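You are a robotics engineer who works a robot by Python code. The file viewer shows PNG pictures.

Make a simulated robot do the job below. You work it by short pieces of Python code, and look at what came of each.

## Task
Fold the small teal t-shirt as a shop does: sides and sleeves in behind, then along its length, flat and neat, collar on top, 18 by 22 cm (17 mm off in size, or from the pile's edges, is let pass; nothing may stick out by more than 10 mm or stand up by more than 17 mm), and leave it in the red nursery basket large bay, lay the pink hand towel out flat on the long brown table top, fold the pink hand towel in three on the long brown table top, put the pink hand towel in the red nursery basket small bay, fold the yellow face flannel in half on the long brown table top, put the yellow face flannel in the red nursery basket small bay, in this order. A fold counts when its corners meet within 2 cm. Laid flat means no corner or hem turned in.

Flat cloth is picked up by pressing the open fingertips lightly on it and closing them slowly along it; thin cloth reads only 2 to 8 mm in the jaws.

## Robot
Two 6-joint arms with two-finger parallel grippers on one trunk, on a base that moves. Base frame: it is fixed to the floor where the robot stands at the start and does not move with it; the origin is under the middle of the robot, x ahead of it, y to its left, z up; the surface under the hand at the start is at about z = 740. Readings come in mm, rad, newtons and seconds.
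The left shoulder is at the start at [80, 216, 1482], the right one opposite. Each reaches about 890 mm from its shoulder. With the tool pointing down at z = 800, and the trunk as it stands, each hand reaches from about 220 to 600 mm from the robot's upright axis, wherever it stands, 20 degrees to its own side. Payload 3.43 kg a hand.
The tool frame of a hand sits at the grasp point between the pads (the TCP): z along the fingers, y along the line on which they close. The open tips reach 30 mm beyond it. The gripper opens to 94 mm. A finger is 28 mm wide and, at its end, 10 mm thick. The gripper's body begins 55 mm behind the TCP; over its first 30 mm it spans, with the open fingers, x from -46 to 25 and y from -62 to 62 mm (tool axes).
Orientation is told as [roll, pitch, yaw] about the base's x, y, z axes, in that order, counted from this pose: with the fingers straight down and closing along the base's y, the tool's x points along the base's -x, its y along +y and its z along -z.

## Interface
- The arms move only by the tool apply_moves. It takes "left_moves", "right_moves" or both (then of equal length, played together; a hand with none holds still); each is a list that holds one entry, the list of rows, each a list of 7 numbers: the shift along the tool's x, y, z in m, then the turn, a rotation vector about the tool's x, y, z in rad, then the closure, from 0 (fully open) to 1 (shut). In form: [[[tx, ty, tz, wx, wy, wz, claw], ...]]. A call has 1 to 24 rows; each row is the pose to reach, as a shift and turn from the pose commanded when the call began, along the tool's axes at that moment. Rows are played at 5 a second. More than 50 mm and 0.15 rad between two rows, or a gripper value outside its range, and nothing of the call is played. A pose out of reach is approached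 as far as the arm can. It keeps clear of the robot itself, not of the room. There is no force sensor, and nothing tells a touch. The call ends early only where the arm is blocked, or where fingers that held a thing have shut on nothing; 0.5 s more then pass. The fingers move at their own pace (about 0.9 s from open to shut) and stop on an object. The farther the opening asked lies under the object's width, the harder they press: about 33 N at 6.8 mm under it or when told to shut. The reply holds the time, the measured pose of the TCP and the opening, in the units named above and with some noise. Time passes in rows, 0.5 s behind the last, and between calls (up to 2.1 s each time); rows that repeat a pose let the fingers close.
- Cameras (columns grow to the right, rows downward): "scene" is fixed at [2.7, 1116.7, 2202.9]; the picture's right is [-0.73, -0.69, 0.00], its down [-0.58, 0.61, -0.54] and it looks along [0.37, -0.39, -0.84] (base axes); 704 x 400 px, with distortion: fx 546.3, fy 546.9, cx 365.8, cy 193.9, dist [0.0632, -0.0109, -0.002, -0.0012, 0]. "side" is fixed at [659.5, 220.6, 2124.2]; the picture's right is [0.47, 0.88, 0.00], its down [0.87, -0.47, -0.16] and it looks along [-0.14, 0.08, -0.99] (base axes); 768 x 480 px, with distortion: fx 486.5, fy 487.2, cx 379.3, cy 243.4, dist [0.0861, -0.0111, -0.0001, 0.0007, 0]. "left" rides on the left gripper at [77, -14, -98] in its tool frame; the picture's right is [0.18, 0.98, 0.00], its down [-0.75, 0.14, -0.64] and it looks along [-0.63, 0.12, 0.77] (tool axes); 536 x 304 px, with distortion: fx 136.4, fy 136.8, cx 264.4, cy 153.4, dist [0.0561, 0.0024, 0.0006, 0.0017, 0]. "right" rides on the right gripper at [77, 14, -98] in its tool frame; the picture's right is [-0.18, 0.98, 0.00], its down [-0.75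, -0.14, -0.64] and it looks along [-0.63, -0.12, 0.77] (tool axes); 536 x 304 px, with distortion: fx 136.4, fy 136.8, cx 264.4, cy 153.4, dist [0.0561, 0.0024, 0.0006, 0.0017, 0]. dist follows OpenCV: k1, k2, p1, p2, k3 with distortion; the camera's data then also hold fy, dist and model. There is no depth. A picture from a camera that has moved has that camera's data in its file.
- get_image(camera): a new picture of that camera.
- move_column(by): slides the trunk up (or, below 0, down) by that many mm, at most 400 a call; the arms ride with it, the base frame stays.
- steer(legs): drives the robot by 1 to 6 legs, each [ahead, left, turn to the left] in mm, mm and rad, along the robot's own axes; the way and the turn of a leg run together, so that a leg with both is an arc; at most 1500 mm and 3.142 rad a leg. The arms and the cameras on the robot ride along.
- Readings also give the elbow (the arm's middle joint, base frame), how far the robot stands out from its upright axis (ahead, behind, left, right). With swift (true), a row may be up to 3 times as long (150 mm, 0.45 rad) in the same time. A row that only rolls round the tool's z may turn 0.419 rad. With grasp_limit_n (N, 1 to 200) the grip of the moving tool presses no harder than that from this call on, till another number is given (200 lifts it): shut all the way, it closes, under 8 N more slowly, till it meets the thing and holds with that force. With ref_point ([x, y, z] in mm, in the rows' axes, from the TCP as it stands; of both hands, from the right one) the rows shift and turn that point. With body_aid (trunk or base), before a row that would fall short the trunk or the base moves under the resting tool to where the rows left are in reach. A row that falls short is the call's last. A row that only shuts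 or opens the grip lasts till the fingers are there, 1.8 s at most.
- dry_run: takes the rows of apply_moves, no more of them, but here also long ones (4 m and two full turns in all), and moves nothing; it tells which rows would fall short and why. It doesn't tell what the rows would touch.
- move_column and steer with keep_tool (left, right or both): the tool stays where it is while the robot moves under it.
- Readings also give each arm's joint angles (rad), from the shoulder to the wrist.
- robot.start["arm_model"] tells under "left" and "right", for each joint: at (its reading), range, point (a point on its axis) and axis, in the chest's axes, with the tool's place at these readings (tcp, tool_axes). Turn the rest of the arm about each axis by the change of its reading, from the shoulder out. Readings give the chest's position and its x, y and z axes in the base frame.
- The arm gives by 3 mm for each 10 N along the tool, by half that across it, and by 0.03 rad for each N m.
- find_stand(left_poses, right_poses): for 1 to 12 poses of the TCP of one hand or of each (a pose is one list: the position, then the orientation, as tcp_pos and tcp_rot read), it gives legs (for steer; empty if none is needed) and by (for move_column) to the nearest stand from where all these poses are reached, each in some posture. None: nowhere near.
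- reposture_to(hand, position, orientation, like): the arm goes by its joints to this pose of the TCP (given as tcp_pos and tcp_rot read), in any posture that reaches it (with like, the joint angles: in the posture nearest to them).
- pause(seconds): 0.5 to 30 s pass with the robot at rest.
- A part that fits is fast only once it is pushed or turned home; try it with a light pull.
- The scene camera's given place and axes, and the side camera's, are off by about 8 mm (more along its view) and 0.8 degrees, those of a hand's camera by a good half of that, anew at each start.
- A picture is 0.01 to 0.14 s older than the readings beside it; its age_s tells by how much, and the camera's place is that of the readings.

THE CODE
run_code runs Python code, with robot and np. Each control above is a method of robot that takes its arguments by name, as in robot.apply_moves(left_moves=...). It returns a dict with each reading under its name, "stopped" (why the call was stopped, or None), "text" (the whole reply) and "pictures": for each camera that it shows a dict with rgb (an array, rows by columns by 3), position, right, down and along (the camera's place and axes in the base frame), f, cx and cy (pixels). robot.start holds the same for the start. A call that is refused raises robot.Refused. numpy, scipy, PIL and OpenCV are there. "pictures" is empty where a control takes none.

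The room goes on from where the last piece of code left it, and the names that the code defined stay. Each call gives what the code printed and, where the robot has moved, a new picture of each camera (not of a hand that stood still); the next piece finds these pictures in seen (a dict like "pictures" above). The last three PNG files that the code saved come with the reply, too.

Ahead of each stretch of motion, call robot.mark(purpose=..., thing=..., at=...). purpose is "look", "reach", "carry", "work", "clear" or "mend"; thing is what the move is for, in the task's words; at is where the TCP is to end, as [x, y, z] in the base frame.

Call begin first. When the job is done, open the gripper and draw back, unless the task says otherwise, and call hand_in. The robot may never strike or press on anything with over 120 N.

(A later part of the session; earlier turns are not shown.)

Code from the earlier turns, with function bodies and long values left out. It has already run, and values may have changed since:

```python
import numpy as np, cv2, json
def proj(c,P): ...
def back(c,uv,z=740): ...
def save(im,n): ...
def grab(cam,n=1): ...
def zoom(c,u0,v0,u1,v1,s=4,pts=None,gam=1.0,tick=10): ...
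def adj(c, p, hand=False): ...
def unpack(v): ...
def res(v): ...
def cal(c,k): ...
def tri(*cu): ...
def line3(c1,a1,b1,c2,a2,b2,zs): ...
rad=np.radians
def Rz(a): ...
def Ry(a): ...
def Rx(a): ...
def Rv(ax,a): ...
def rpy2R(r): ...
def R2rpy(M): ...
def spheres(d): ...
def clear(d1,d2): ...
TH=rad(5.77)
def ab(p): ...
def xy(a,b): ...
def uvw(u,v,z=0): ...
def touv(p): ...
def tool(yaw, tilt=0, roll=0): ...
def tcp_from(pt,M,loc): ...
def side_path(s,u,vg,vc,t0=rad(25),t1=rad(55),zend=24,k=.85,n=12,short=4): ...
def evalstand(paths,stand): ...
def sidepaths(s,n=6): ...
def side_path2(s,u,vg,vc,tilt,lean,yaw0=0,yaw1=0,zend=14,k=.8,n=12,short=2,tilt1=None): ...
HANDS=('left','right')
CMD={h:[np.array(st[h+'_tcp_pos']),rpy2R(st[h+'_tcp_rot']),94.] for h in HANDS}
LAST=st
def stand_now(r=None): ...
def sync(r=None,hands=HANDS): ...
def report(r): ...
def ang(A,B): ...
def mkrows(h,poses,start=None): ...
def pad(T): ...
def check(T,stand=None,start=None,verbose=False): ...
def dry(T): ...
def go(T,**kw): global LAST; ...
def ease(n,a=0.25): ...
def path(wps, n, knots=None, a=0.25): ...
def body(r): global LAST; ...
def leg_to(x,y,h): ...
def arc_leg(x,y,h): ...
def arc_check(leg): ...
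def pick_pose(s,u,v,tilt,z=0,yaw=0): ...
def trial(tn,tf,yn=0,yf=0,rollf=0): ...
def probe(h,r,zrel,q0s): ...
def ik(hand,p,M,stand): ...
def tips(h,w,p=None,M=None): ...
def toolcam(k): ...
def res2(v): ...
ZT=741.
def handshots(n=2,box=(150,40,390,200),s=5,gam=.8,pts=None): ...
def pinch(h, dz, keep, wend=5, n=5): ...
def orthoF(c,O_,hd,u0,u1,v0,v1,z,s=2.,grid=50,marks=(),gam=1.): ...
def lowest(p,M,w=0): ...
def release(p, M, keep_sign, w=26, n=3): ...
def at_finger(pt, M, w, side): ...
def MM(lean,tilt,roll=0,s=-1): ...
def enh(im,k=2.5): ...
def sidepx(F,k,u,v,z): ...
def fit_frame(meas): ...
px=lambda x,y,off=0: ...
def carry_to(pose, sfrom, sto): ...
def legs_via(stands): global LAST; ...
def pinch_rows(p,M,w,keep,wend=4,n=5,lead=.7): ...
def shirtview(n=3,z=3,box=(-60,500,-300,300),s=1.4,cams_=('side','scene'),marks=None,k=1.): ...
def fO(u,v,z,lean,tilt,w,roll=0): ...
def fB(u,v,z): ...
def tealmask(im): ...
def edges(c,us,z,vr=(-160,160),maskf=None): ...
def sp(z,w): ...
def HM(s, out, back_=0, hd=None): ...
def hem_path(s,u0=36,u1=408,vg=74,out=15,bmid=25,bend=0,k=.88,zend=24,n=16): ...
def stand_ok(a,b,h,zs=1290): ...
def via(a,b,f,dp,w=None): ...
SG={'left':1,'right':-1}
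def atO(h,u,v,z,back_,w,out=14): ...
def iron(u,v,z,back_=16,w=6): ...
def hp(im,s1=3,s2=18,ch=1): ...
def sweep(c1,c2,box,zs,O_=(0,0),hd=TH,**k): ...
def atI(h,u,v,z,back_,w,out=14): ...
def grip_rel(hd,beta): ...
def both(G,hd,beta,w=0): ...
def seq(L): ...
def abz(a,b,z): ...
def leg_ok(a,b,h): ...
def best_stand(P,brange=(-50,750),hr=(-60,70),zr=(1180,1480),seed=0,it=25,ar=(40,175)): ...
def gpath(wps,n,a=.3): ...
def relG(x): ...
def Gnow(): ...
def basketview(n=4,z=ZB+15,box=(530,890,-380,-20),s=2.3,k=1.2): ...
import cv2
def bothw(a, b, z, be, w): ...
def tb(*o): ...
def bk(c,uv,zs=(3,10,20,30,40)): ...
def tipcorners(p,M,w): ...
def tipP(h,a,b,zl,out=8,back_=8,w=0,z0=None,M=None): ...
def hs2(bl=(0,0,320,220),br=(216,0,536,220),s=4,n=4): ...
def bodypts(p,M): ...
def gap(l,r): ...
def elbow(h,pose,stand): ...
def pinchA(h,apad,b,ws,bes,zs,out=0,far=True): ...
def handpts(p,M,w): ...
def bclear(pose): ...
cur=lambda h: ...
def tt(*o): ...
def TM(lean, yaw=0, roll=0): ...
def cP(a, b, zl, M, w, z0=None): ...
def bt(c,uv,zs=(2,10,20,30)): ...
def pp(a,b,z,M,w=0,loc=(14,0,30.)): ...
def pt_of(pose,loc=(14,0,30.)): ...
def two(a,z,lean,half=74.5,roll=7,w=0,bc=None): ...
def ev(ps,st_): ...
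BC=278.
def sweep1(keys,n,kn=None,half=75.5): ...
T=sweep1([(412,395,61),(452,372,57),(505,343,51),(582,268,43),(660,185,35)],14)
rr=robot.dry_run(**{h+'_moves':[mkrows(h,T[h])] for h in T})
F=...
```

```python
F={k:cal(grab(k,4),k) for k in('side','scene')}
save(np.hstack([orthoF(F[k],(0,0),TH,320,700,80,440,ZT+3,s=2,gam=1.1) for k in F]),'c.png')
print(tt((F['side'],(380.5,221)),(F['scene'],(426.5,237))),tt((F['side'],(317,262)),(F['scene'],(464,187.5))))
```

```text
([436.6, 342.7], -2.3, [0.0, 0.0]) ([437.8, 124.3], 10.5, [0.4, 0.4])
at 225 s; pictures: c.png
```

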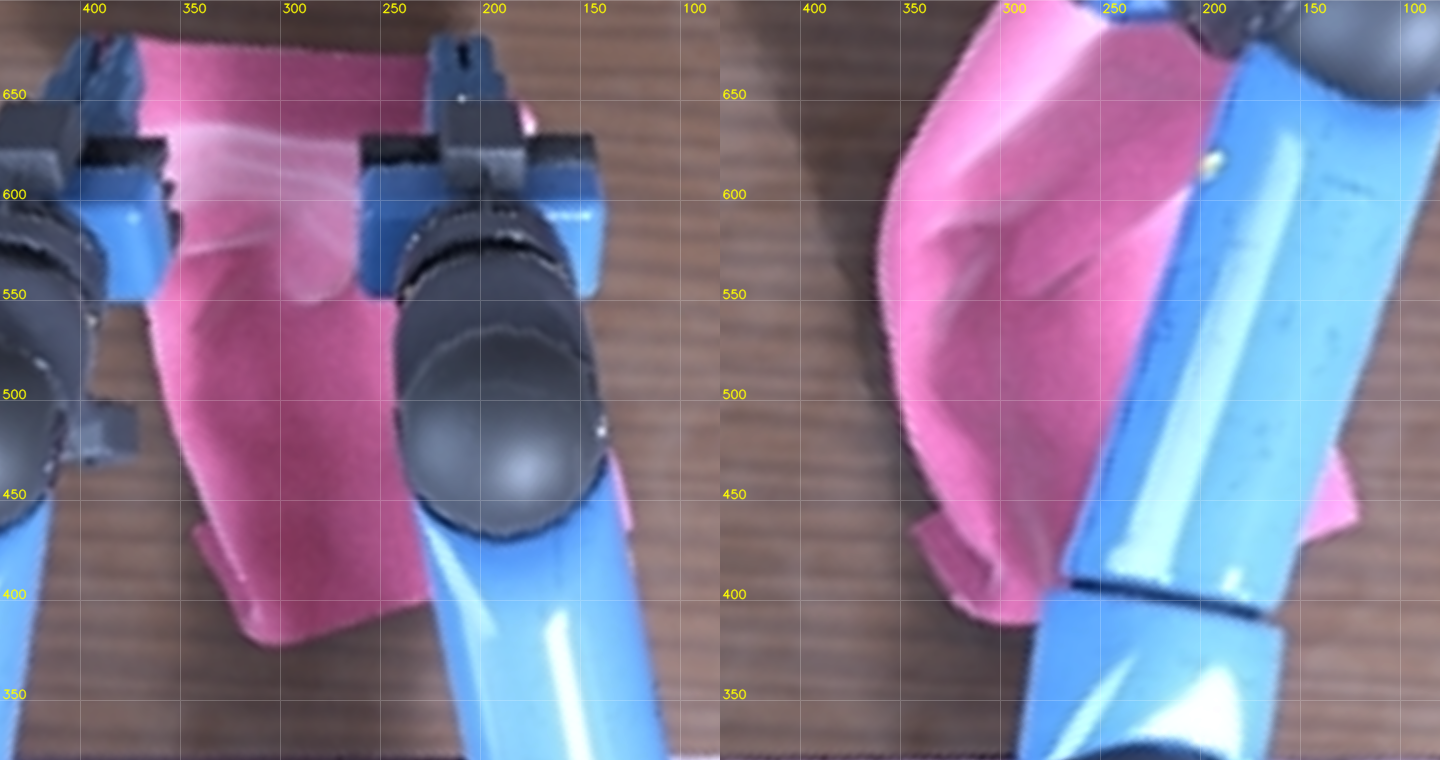

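```python
STb=(*xy(160,272),TH,1298.4)
print(stand_ok(160,272,TH,1298),ev([two(660,185,35),two(740,110,28),two(845,3,22,roll=4)],STb))
legs,trace=legs_via([STb[:3]])
before={h:CMD[h][0].copy() for h in HANDS}
body(robot.steer(legs=legs,keep_tool='both'))
print(LAST['text'][:300]); print({h:(CMD[h][0]-before[h]).round(1) for h in HANDS}); print(ab(np.array(stand_now()[:2])),pt_of(cur('left')),pt_of(cur('right')))
```

```text
37.44117647058823 [(0.31, 28, [-0.36, 0.06, 2.25, -0.11, -1.7, 0.35]), (0.47, 30, [-0.26, 0.22, 1.81, -0.02, -1.54, 0.29]), (0.25, 18, [-0.22, 0.57, 0.97, -0.02, -1.15, 0.24])]
legs [[300.45, -8.0, 0.01]] cord clearance 38 a range -125.0 160.0
t 232.1 stopped None stand [ 134.9  286.8    0.1 1298.4]
  left [618.9 421.4 958.3] err [0. 0. 0.] [0. 0. 0.] w 5.8 q [-0.349, 0.054, 0.0, 2.255, -0.099, -1.693, 0.346]
  right [634.9 263.8 958.2] err [0. 0. 0.] [0. 0. 0.] w 3.1 q [-0.393, 0.065, 0.0, 2.239, -0.131, -1.689, 0.375]
[138.0, 287.1, 0.102] [-630.0, 210.0]
time: 232.1
left_tcp_pos: [618.9, 421.4, 958.3]
left_tcp_rot: [-0.155, -0.604, 0.187]
left_gripper_width: 5.8
left_joint angles: [-0.349, 0.054, 0.0, 2.255, -0.099, -1.693, 0.346]
left_elbow: [248.0, 495.0, 939.0]
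right_tcp_pos: [634.9, 263.8, 958.2]
right_tcp_rot: [0.15, -0.611, 0.012]
right_grippe
{'left': array([ 3.9, -0. , -0.1]), 'right': array([ 3.9,  0.5, -0.2])}
[163.05  271.785] [663.82  352.887 184.953] [664.13  202.607 184.872]
at 232 s; pictures: scene, right, left, side
```

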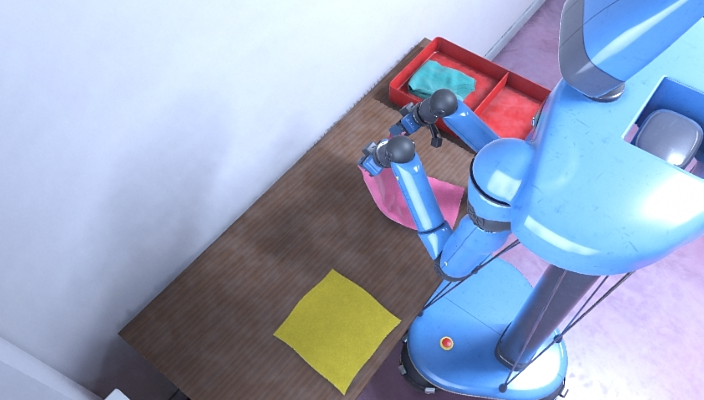

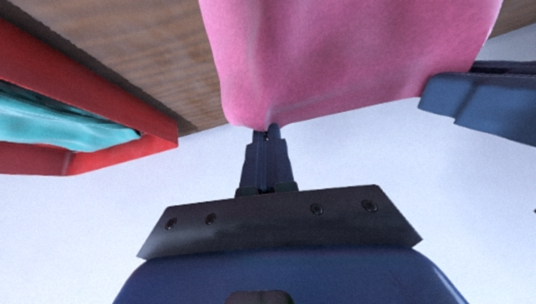

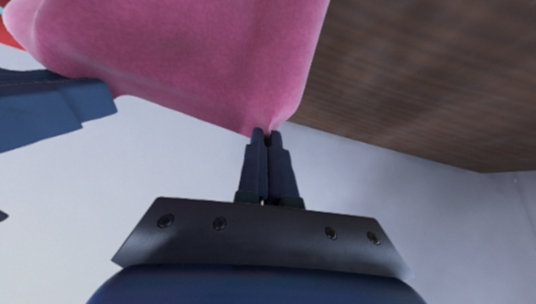

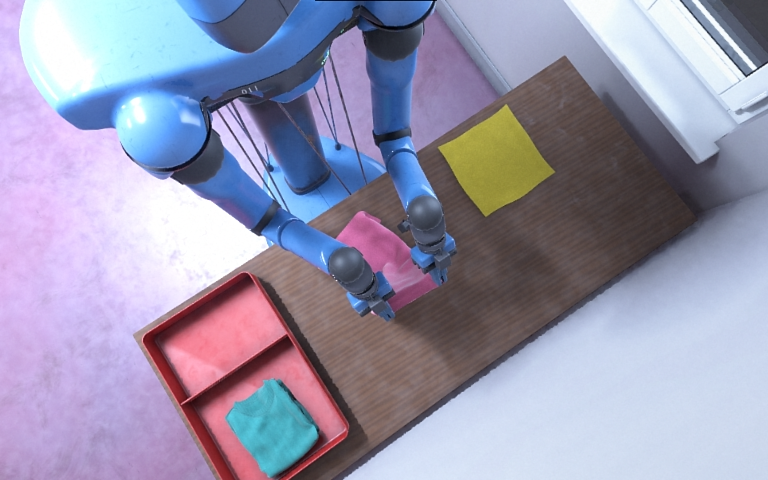

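```python
def sweep2(keys,n,kn=None):
    W_=[two(a,z,le,half=hf,roll=ro) for a,z,le,hf,ro in keys]
    return {'left':path([cur('left')]+[w[0] for w in W_],n,kn),'right':path([cur('right')]+[w[1] for w in W_],n,kn)}
T=sweep2([(735,150,30,75.5,7),(800,80,25,75.5,6),(842,14,22,75.5,5)],11)
check(T)
rr=robot.dry_run(**{h+'_moves':[mkrows(h,T[h])] for h in T}); print(rr['text'])
if 'every row' in rr['text']:
    r=go(T)
    F={k:cal(grab(k,4),k) for k in('side','scene')}
    save(np.hstack([orthoF(F[k],(0,0),TH,380,900,80,460,ZT+3,s=1.9,gam=1.1) for k in F]),'c.png')
```

```text
rows 11 margin {'left': 0.32, 'right': 0.32} clear 24 step 27.8 0.031
every row is in reach
t 234.8 stopped None stand [ 135.1  286.7    0.1 1298.5]
  left [804.2 439.  788.8] err [ 0.6 -0.4  0.9] [-0.003 -0.002  0.001] w 5.8 q [-0.213, 0.538, 0.0, 1.059, 0.002, -1.203, 0.232]
  right [819.3 283.7 787.4] err [-0.1  0.3 -0.5] [ 0.004 -0.001 -0.003] w 3.1 q [-0.239, 0.548, 0.0, 1.038, -0.009, -1.192, 0.26]
at 235 s; pictures: scene, right, left, side, c.png
```

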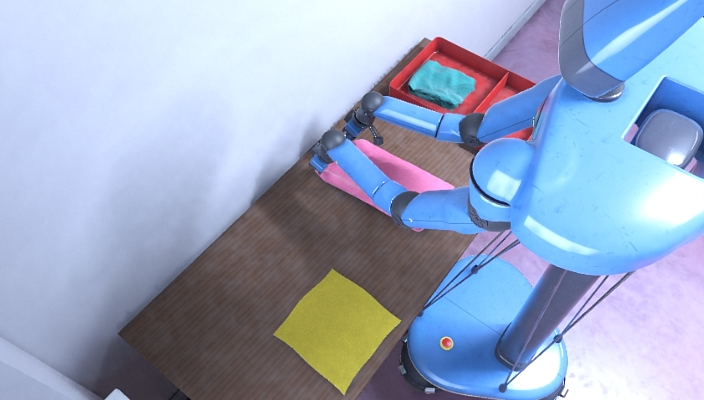

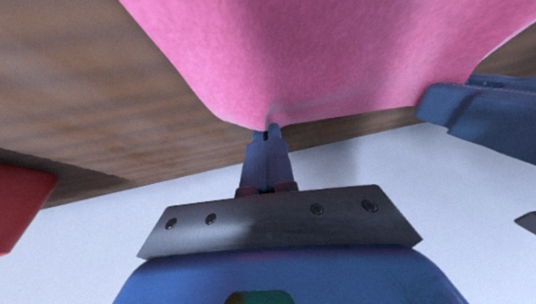

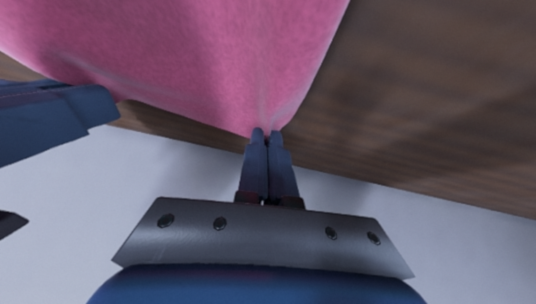

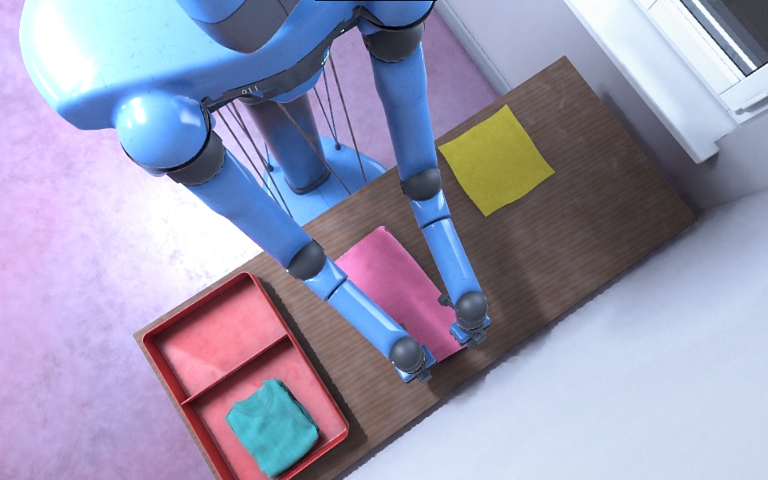

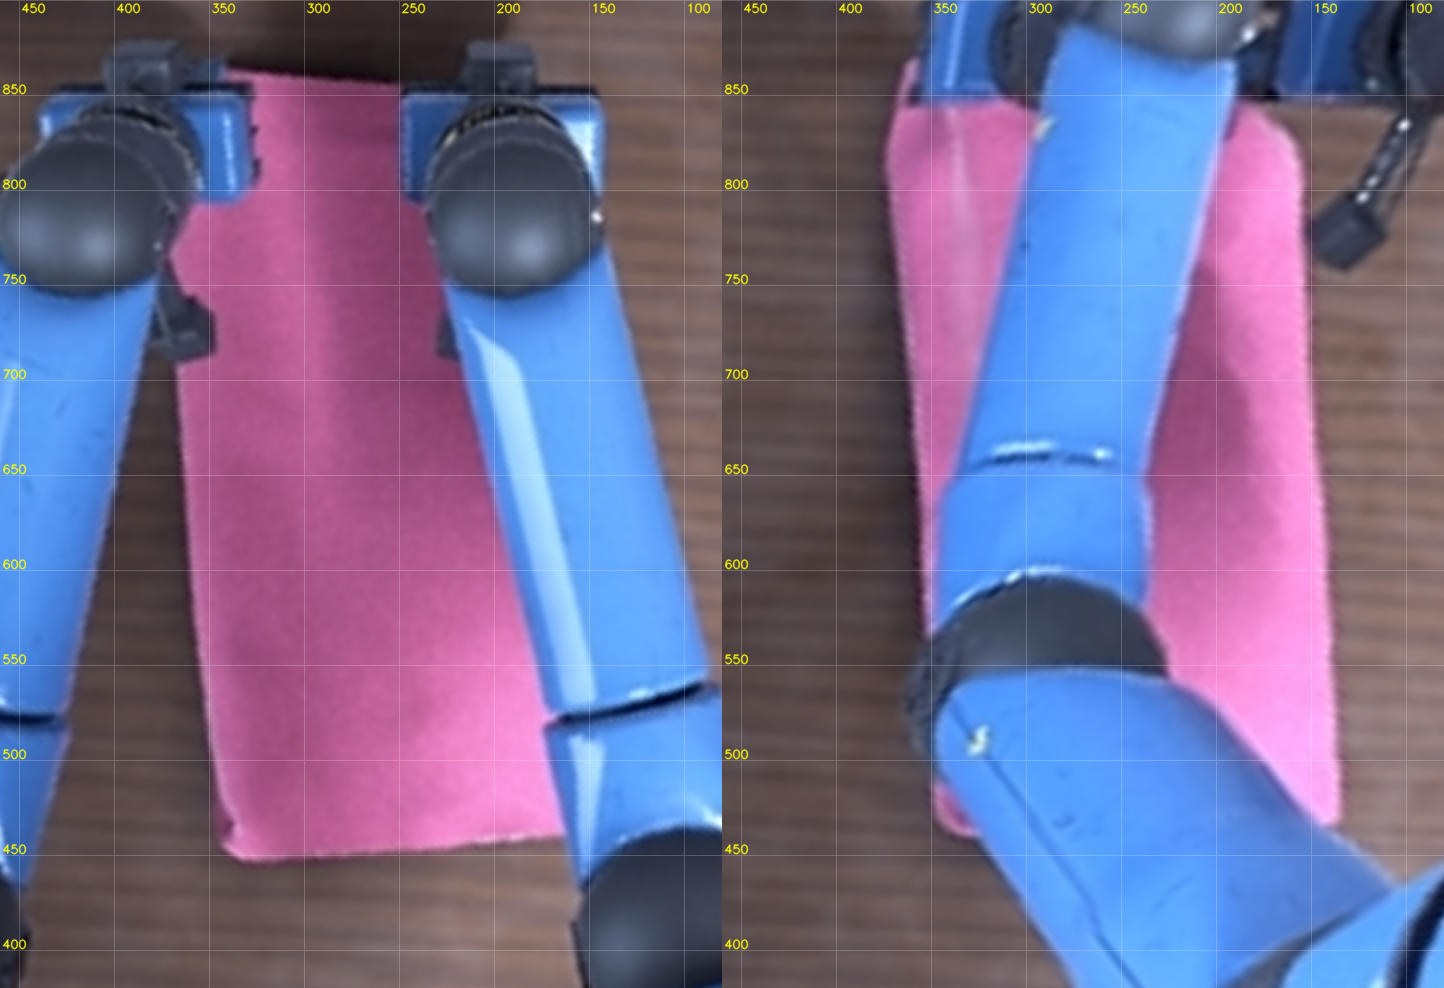

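```python
F={k:cal(grab(k,10),k) for k in('side','scene')}
save(np.hstack([zoom(F['side'],368,215,413,260,14,gam=1.1),zoom(F['scene'],398,205,443,250,14,gam=1.1)]),'a.png')
print(ev([two(880,3,22,roll=4),two(880,3,27,roll=4)],stand_now()))
```

```text
[(0.07, 18, [-0.21, 0.71, 0.71, -0.02, -1.04, 0.23]), (0.15, 18, [-0.22, 0.63, 0.84, -0.04, -1.0, 0.25])]
at 235 s; pictures: a.png
```

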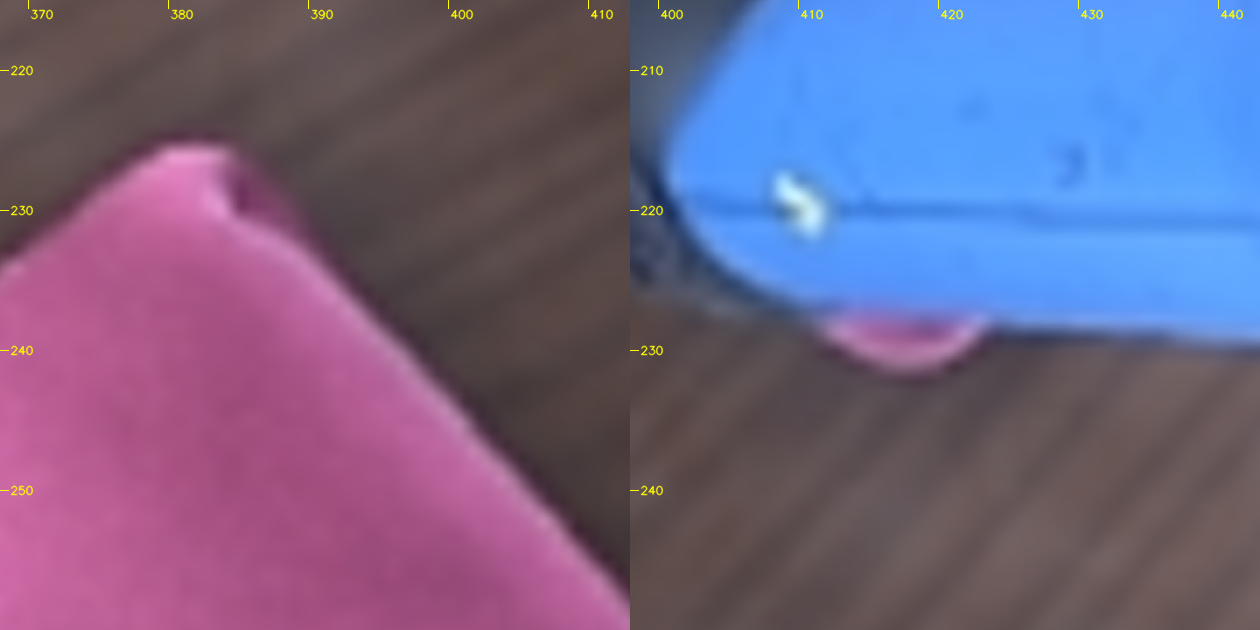

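```python
def rel2(w,z,a=845,lean=21,roll=2,w0=5):
    o=75.5+max(w-w0,0)/2
    return cP(a,BC+o,z,TM(lean,0,roll),w),cP(a,BC-o,z,TM(lean,0,-roll),w)
seq=[rel2(0,6,844),rel2(0,1.5)]+[rel2(w,1.2) for w in (13,21,30,39)]+[rel2(41,12)]
T={'left':[s[0] for s in seq],'right':[s[1] for s in seq]}
# then up and back towards the near corners, hands over the long edges
hvL=cP(760,400,75,TM(16,0,4),34); hvR=cP(760,125,75,TM(16,0,-4),34)
T['left']+=path([seq[-1][0],cP(835,380,45,TM(20,0,3),38),hvL],5); T['right']+=path([seq[-1][1],cP(835,170,45,TM(20,0,-3),38),hvR],5)
check(T)
rr=robot.dry_run(**{h+'_moves':[mkrows(h,T[h])] for h in T}); print(rr['text'])
if 'every row' in rr['text']:
    robot.mark(purpose='clear',thing='pink hand towel',at=[float(x) for x in hvL[0]])
    r=go(T)
    F={k:cal(grab(k,4),k) for k in('side','scene')}
    save(np.hstack([orthoF(F[k],(0,0),TH,380,900,80,460,ZT+3,s=1.9,gam=1.1) for k in F]),'c.png')
```

```text
rows 12 margin {'left': 0.25, 'right': 0.23} clear 13 step 32.6 0.055
every row is in reach
t 237.8 stopped None stand [ 136.3  287.     0.1 1298.4]
  left [721.6 477.6 850.3] err [ 0.7  0.4 -0.2] [ 0.003 -0.002 -0.001] w 33.8 q [-0.152, 0.353, 0.0, 1.576, 0.023, -1.639, 0.166]
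  right [749.7 198.9 850. ] err [ 0.7 -0.1 -0.5] [-0.003  0.004 -0.002] w 34.9 q [-0.115, 0.349, 0.0, 1.58, 0.033, -1.646, 0.134]
at 238 s; pictures: scene, right, left, side, c.png
```

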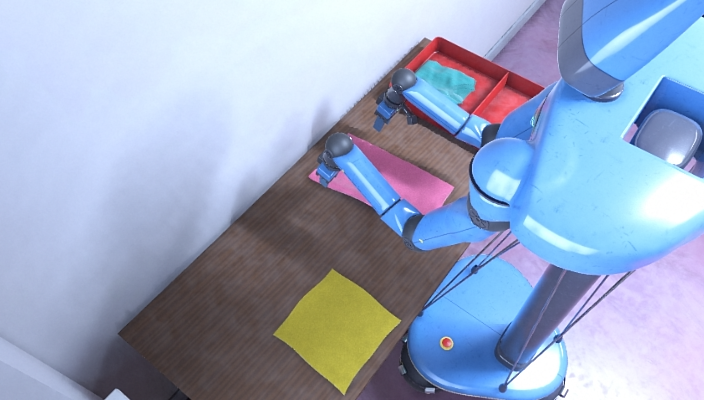

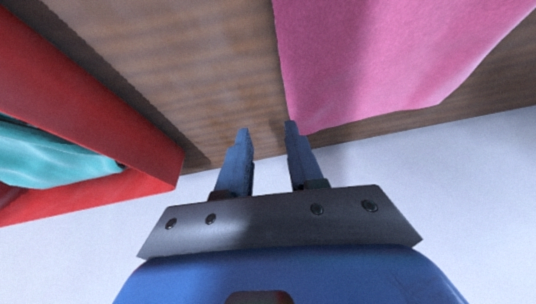

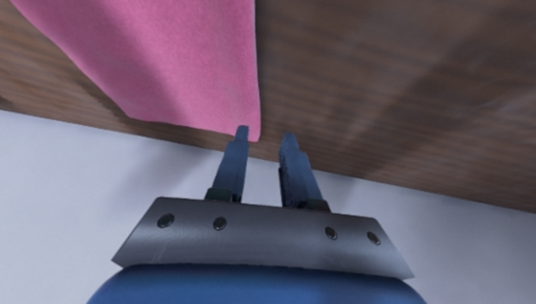

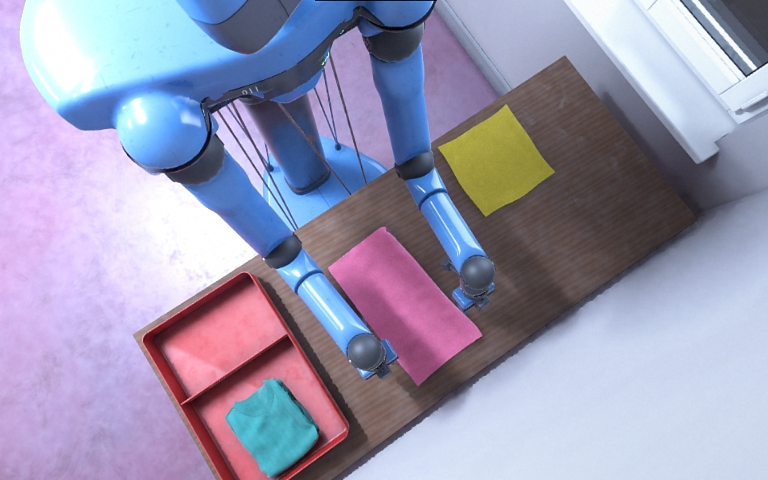

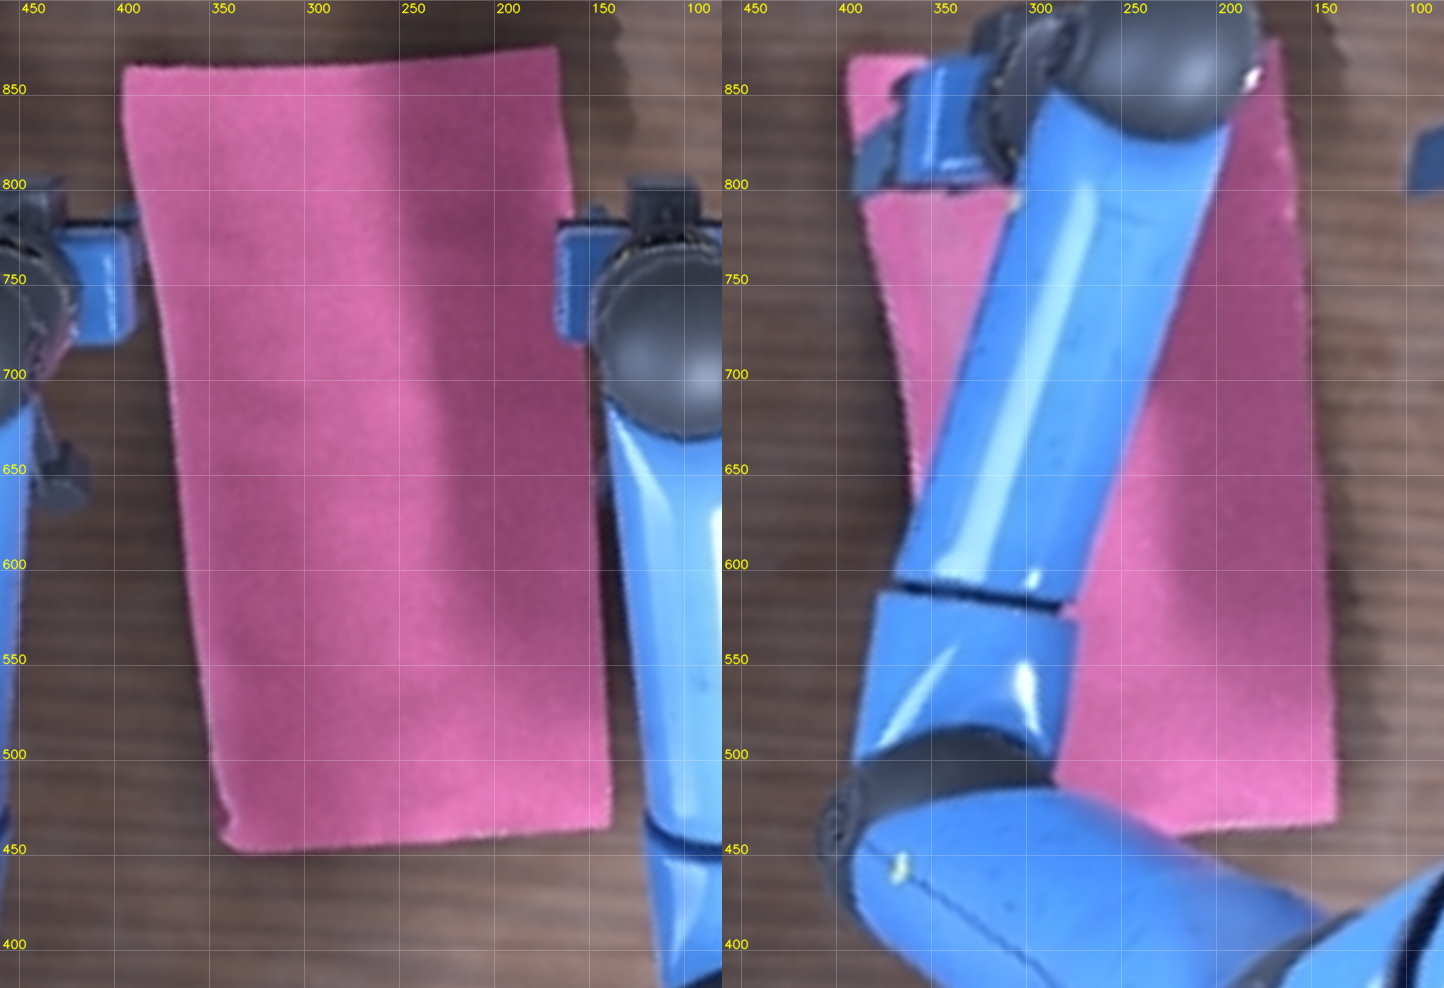

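```python
def tP(h,a,b,zl,out=6,back_=0,w=0,yaw=0):
    return tipP(h,a,b,zl,w=w,z0=ZT,M=HM(SG[h],out,back_,TH+rad(yaw)))
st_=stand_now()
for a_,be in [(480,0),(440,0),(420,0),(690,-25),(650,-30),(807,0),(807,3),(850,3),(570,35),(570,0)]:
    print(a_,be,ev([(tP('left',a_,350,0,back_=be,w=30),tP('right',a_,160,0,back_=be,w=30))],st_))
hvL=tP('left',480,385,55,out=14,back_=4,w=10); hvR=tP('right',490,140,60,out=10,back_=4,w=32)
T={'left':path([cur('left'),hvL],14),'right':path([cur('right'),hvR],14)}
check(T); print([lowest(*p) for p in T['right']][::3])
```

```text
480 0 [(0.24, 75, [-0.45, -0.26, 2.06, 0.1, -1.76, -1.1])]
440 0 [(0.28, 75, [-0.52, -0.36, 2.14, 0.09, -1.73, -1.03])]
420 0 [(0.3, 75, [-0.57, -0.41, 2.17, 0.09, -1.71, -0.99])]
690 -25 [(0.08, 75, [-0.2, 0.63, 0.87, 0.2, -1.9, -1.32])]
650 -30 [(-0.03, 75, [-0.21, 0.54, 0.99, 0.23, -2.01, -1.28])]
807 0 [(0.12, 75, [-0.2, 0.7, 0.77, 0.1, -1.45, -1.38])]
807 3 [(0.19, 75, [-0.2, 0.64, 0.88, 0.09, -1.45, -1.38])]
850 3 [(-0.05, 75, [-0.19, 0.98, 0.23, 0.1, -1.13, -1.43])]
570 35 [(0.48, 75, [-0.53, -0.37, 2.06, -0.22, -1.11, -1.03])]
570 0 [(0.22, 75, [-0.33, -0.03, 1.84, 0.1, -1.78, -1.21])]
rows 14 margin {'left': 0.18, 'right': 0.12} clear 144 step 23.9 0.131
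[(np.float64(150.9), np.float64(74.6)), (np.float64(150.3), np.float64(72.3)), (np.float64(147.1), np.float64(68.5)), (np.float64(142.5), np.float64(64.0)), (np.float64(139.5), np.float64(60.5))]
at 238 s; pictures: none, as the robot has not moved
```

```python
robot.mark(purpose='reach',thing='pink hand towel',at=[float(x) for x in hvL[0]])
r=go(T)
cl,cr=hs2((180,60,400,220),(150,60,370,220),s=5,n=4)
F={k:cal(grab(k,4),k) for k in('side','scene')}
save(np.hstack([orthoF(F[k],(0,0),TH,380,900,80,460,ZT+3,s=1.7,gam=1.1) for k in F]),'c.png')
```

```text
t 241.3 stopped None stand [ 135.6  286.9    0.1 1298.4]
  left [436.2 438.6 829. ] err [ 0.1  0.3 -0.5] [ 0.001 -0.005  0.002] w 9.7 q [-0.204, -0.335, 0.0, 2.286, 0.23, -1.822, -1.302]
  right [471.9 183.2 835. ] err [-0.   0.   0.3] [ 0.004  0.001 -0.002] w 32.0 q [-0.182, -0.297, 0.0, 2.286, 0.171, -1.885, -1.333]
at 241 s; pictures: scene, right, left, side, a.png, b.png, c.png
```

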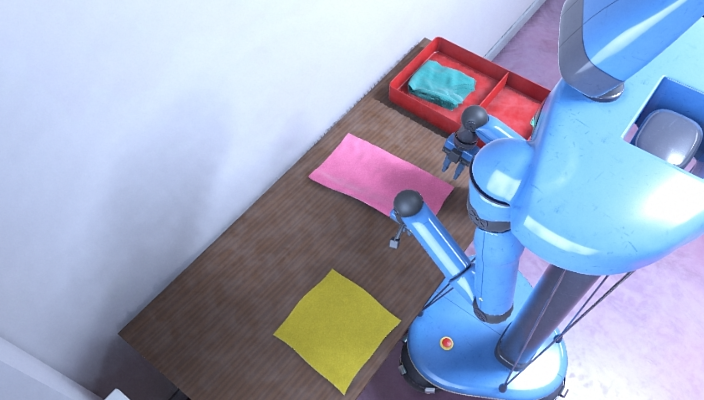

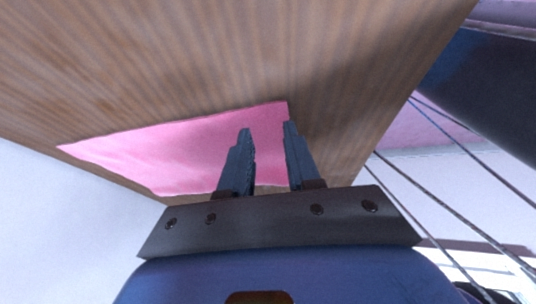

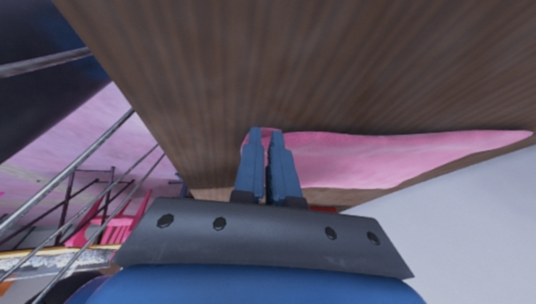

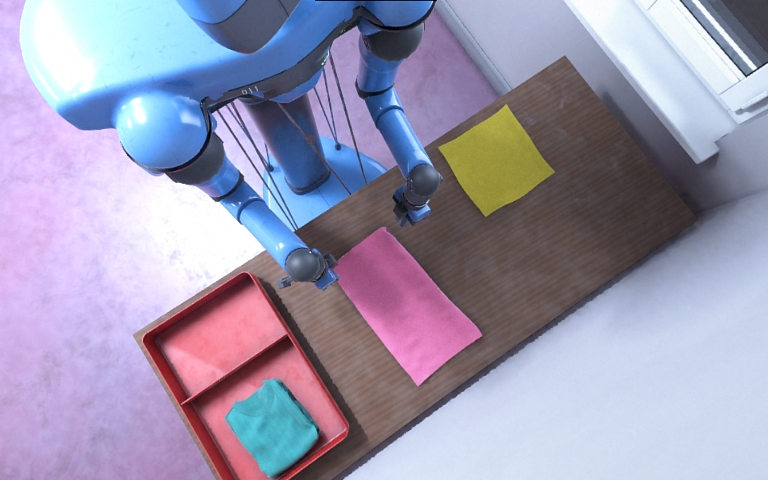

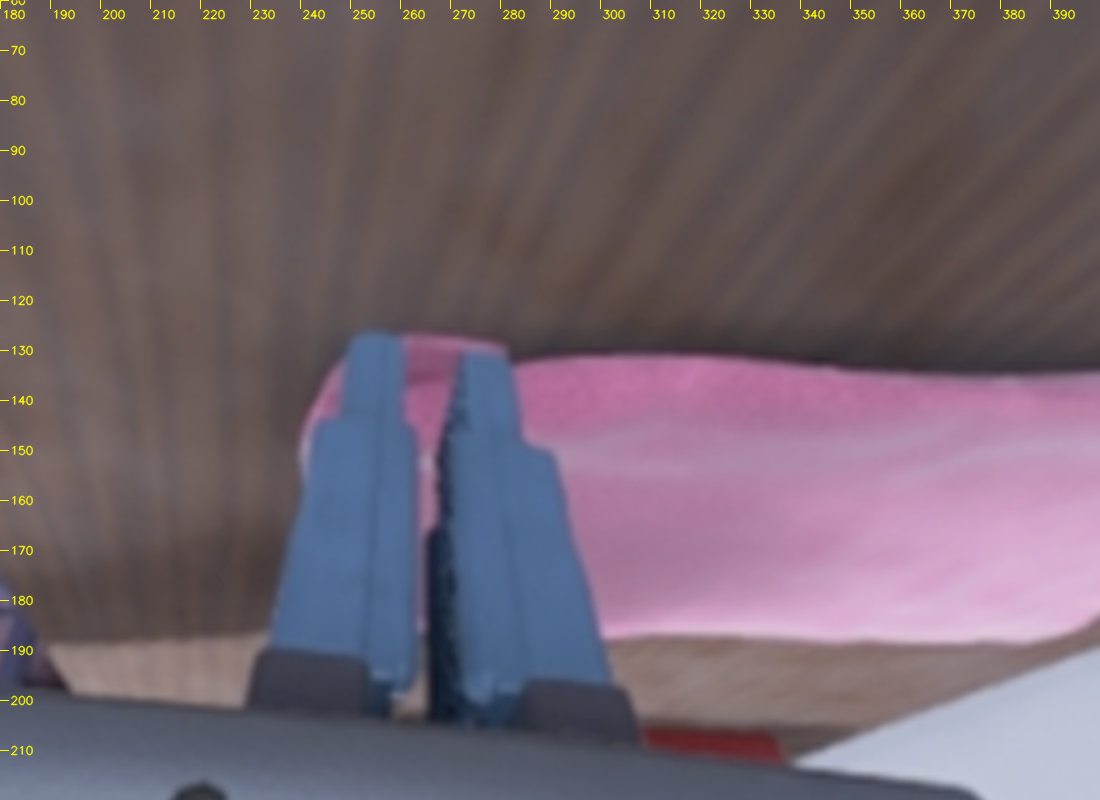

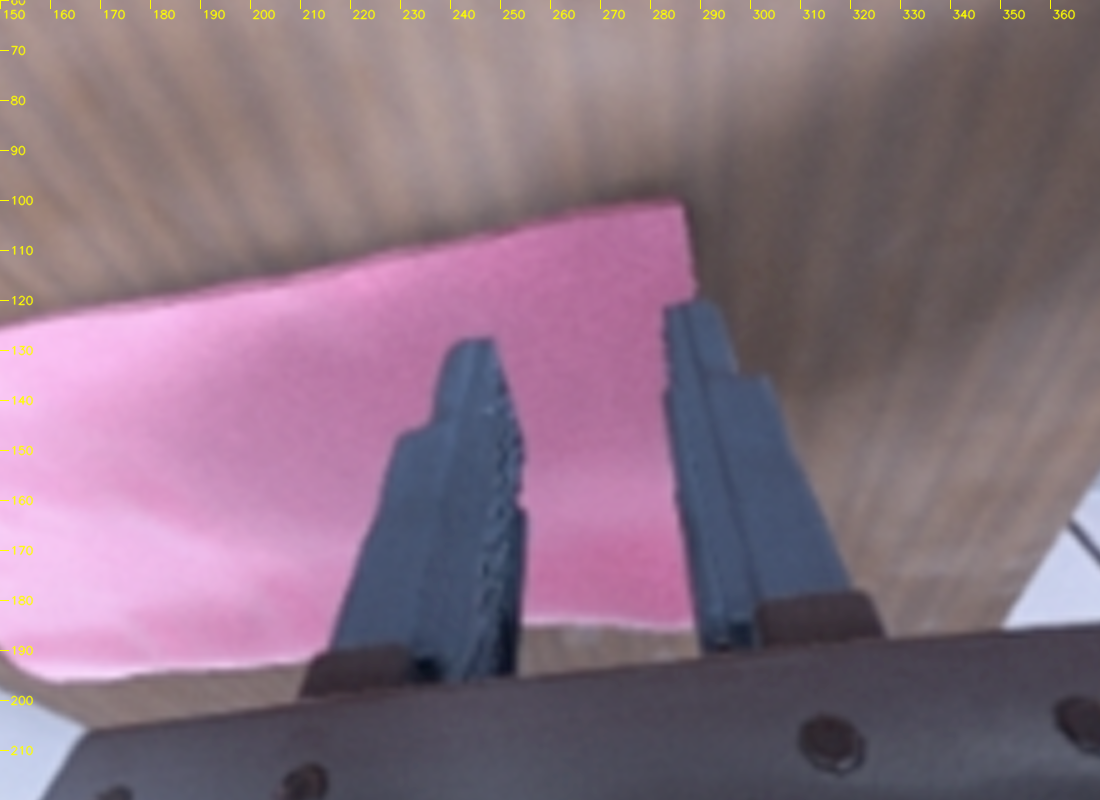

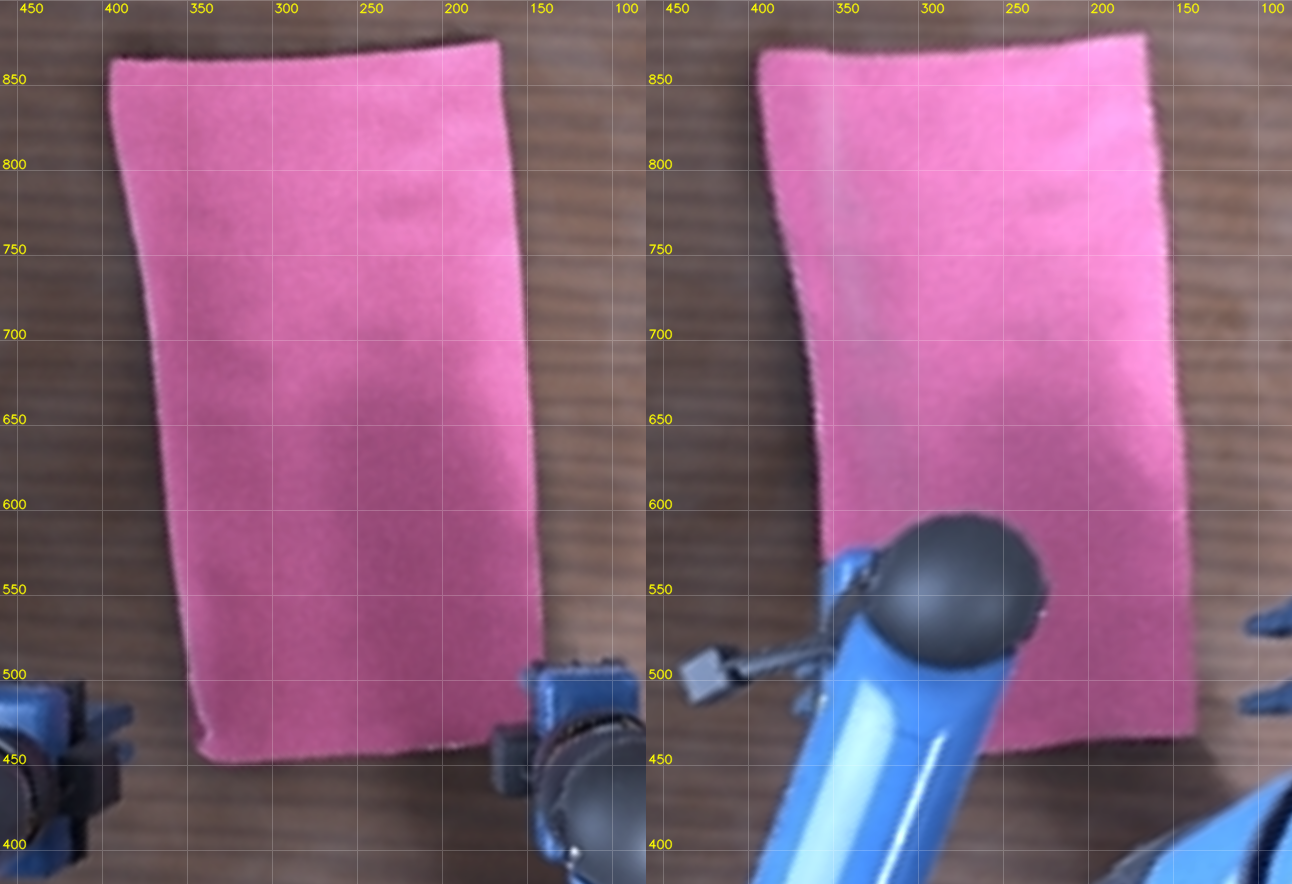

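```python
cl=cal(grab('left',12),'left'); Sd=cal(grab('side',16),'side')
for uv in [(281,129.5),(262,127.5),(249,132),(240,149),(265,137),(265,152),(285,134),(310,131),(345,134),(380,135)]: print(uv,bt(cl,uv,(2,10,20,30)))
for uv in [(384.5,227),(389.5,232),(381,226.5),(385,231),(395,239),(405,251)]: print(uv,bt(Sd,uv,(2,10,20,30)))
save(zoom(cl,230,115,320,175,12,gam=0.8),'a.png'); save(zoom(Sd,370,218,410,256,22,gam=0.8),'b.png')
```

```text
(281, 129.5) [(2, [[515, 349]]), (10, [[512, 356]]), (20, [[508, 365]]), (30, [[504, 375]])]
(262, 127.5) [(2, [[485, 348]]), (10, [[484, 356]]), (20, [[482, 365]]), (30, [[480, 374]])]
(249, 132) [(2, [[467, 336]]), (10, [[466, 344]]), (20, [[466, 354]]), (30, [[465, 364]])]
(240, 149) [(2, [[455, 291]]), (10, [[455, 302]]), (20, [[455, 315]]), (30, [[455, 328]])]
(265, 137) [(2, [[494, 329]]), (10, [[492, 337]]), (20, [[489, 348]]), (30, [[487, 358]])]
(265, 152) [(2, [[501, 289]]), (10, [[499, 299]]), (20, [[496, 312]]), (30, [[493, 325]])]
(285, 134) [(2, [[524, 340]]), (10, [[520, 348]]), (20, [[516, 358]]), (30, [[512, 368]])]
(310, 131) [(2, [[561, 352]]), (10, [[555, 359]]), (20, [[549, 368]]), (30, [[542, 377]])]
(345, 134) [(2, [[619, 354]]), (10, [[611, 361]]), (20, [[600, 370]]), (30, [[590, 379]])]
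(380, 135) [(2, [[675, 359]]), (10, [[664, 366]]), (20, [[650, 375]]), (30, [[636, 383]])]
(384.5, 227) [(2, [[459, 342]]), (10, [[460, 341]]), (20, [[461, 339]]), (30, [[463, 338]])]
(389.5, 232) [(2, [[479, 346]]), (10, [[480, 344]]), (20, [[482, 343]]), (30, [[483, 342]])]
(381, 226.5) [(2, [[452, 334]]), (10, [[453, 333]]), (20, [[455, 332]]), (30, [[456, 330]])]
(385, 231) [(2, [[469, 336]]), (10, [[470, 335]]), (20, [[472, 334]]), (30, [[473, 333]])]
(395, 239) [(2, [[505, 347]]), (10, [[506, 346]]), (20, [[507, 345]]), (30, [[508, 343]])]
(405, 251) [(2, [[550, 351]]), (10, [[551, 350]]), (20, [[552, 349]]), (30, [[553, 347]])]
at 241 s; pictures: a.png, b.png
```

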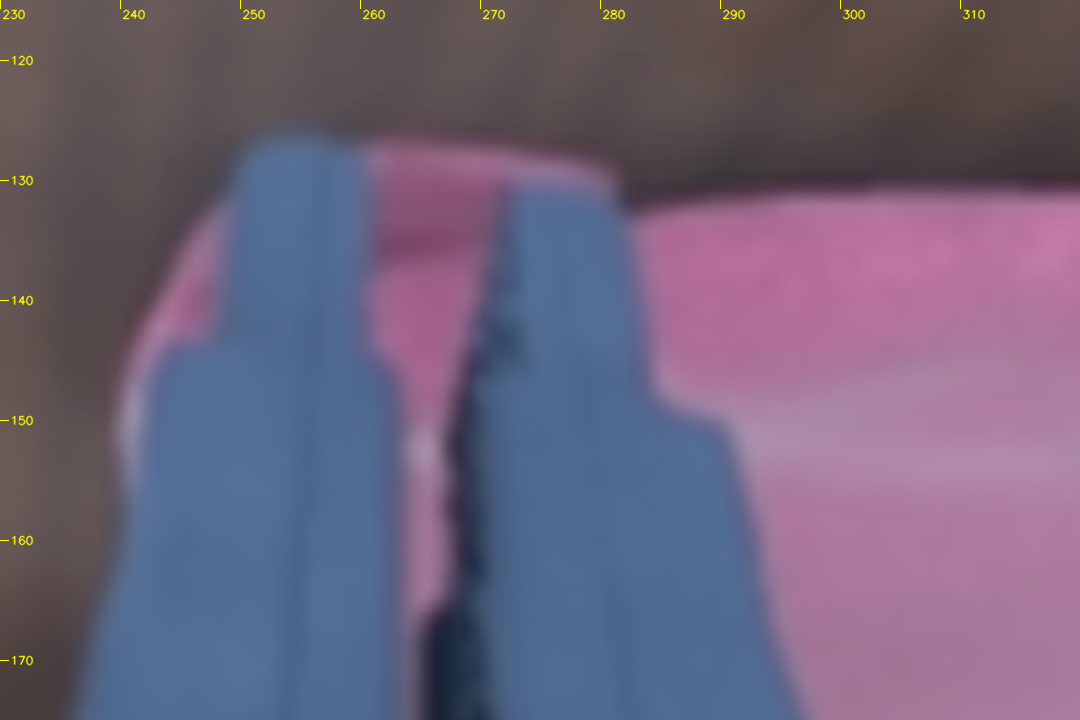

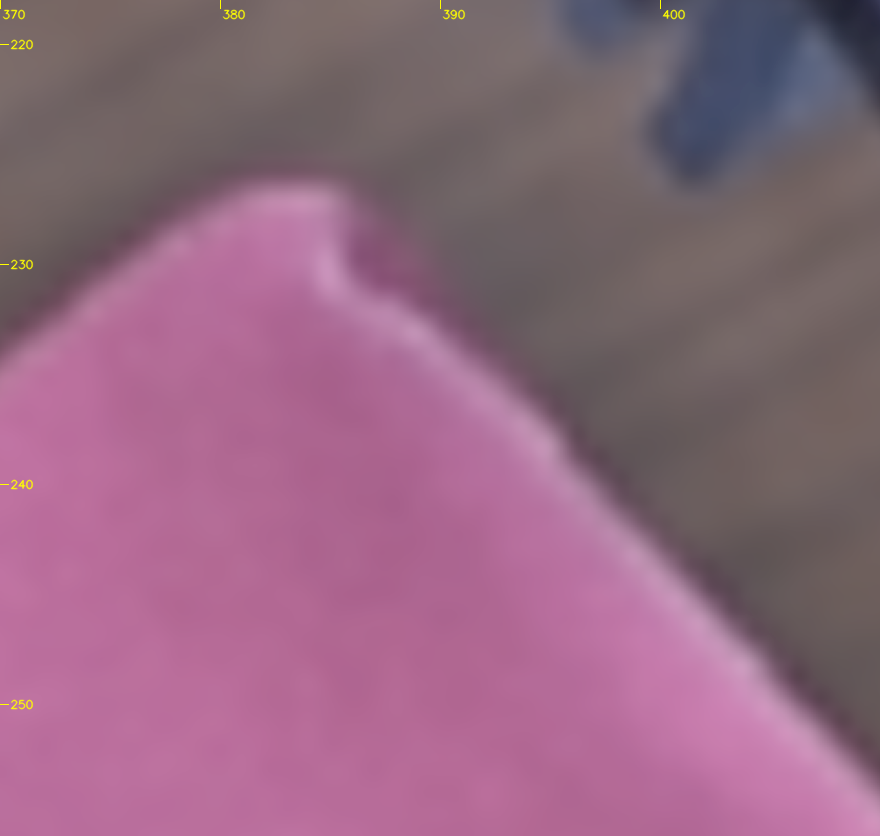

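```python
cr=cal(grab('right',12),'right'); Sc=cal(grab('scene',16),'scene')
def pinkness(rgb):
    x=rgb.astype(float); return (x[...,0]+x[...,2]-2*x[...,1])/(x.sum(-1)+1e-6)
def edge_scan(c,a_list,b0,b1,z,fn=pinkness,axis='b',thr=None):
    out=[]; bs=np.linspace(b0,b1,int(abs(b1-b0)*2)+1)
    for a in a_list:
        P_=np.array([abz(a,b,ZT+z) if axis=='b' else abz(b,a,ZT+z) for b in bs]); uv=proj(c,P_).astype(np.float32)
        v=cv2.remap(c['rgb'].astype(np.float32),uv[:,0][None],uv[:,1][None],cv2.INTER_LINEAR)[0]
        s=fn(v); lo=np.median(s[:10]); hi=np.median(s[-10:]); t_=(lo+hi)/2
        i=np.argmax(s>t_); out.append(round(float(bs[i]),1))
    return out
red=lambda v:v[...,0]-v[...,1]
al=[540,580,620,660,700,740,780,820,850]
for z in (2,6,10,14):
    print('z',z,'L side',edge_scan(Sd,al,425,330,z,red)); print('     L hand',edge_scan(cl,al,425,330,z,red)); print('     L scen',edge_scan(Sc,al,425,330,z,red))
for z in (2,6):
    print('z',z,'R side',edge_scan(Sd,al,120,200,z,red)); print('     R hand',edge_scan(cr,al,120,200,z,red)); print('     R scen',edge_scan(Sc,al,120,200,z,red))
save(zoom(cl,280,110,536,200,5,gam=0.8),'a.png'); save(zoom(Sc,300,125,460,225,7,gam=0.9),'b.png')
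```

```text
z 2 L side [353.0, 360.0, 364.0, 367.0, 370.0, 375.5, 384.0, 392.5, 395.0]
     L hand [347.5, 354.5, 354.5, 355.5, 361.0, 372.0, 383.0, 390.0, 392.0]
     L scen [425.0, 360.0, 357.5, 360.5, 364.5, 373.0, 383.0, 389.5, 392.5]
z 6 L side [352.5, 359.0, 363.5, 366.5, 369.5, 375.0, 383.5, 392.0, 394.5]
     L hand [352.0, 358.5, 357.5, 360.0, 366.5, 377.0, 387.0, 393.0, 396.0]
     L scen [425.0, 361.0, 359.5, 362.5, 367.0, 375.0, 385.0, 391.5, 395.0]
z 10 L side [352.0, 358.5, 362.5, 366.0, 369.0, 374.5, 382.5, 391.5, 394.0]
     L hand [356.0, 362.0, 361.5, 364.0, 372.0, 381.5, 391.5, 396.5, 399.0]
     L scen [425.0, 362.0, 362.0, 364.5, 369.0, 377.5, 387.5, 393.5, 397.0]
z 14 L side [351.0, 358.0, 362.0, 365.5, 368.0, 374.0, 382.0, 391.0, 393.0]
     L hand [360.5, 365.5, 365.5, 367.5, 375.5, 386.5, 395.5, 399.5, 399.5]
     L scen [425.0, 364.0, 364.0, 367.0, 371.5, 379.5, 389.5, 396.0, 399.0]
z 2 R side [142.0, 144.0, 145.5, 147.5, 151.5, 154.5, 158.0, 162.0, 166.0]
     R hand [120.0, 145.5, 147.5, 148.0, 152.5, 155.0, 184.5, 188.5, 165.0]
     R scen [138.5, 139.0, 140.5, 145.5, 150.0, 152.5, 156.0, 159.0, 164.0]
z 6 R side [142.0, 144.0, 145.5, 147.5, 151.5, 154.5, 158.0, 162.0, 166.0]
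     R hand [120.0, 143.5, 145.0, 146.0, 150.0, 152.5, 181.0, 172.5, 161.5]
     R scen [141.0, 142.0, 143.5, 148.5, 153.0, 155.0, 159.0, 162.0, 166.5]
at 241 s; pictures: a.png, b.png
```

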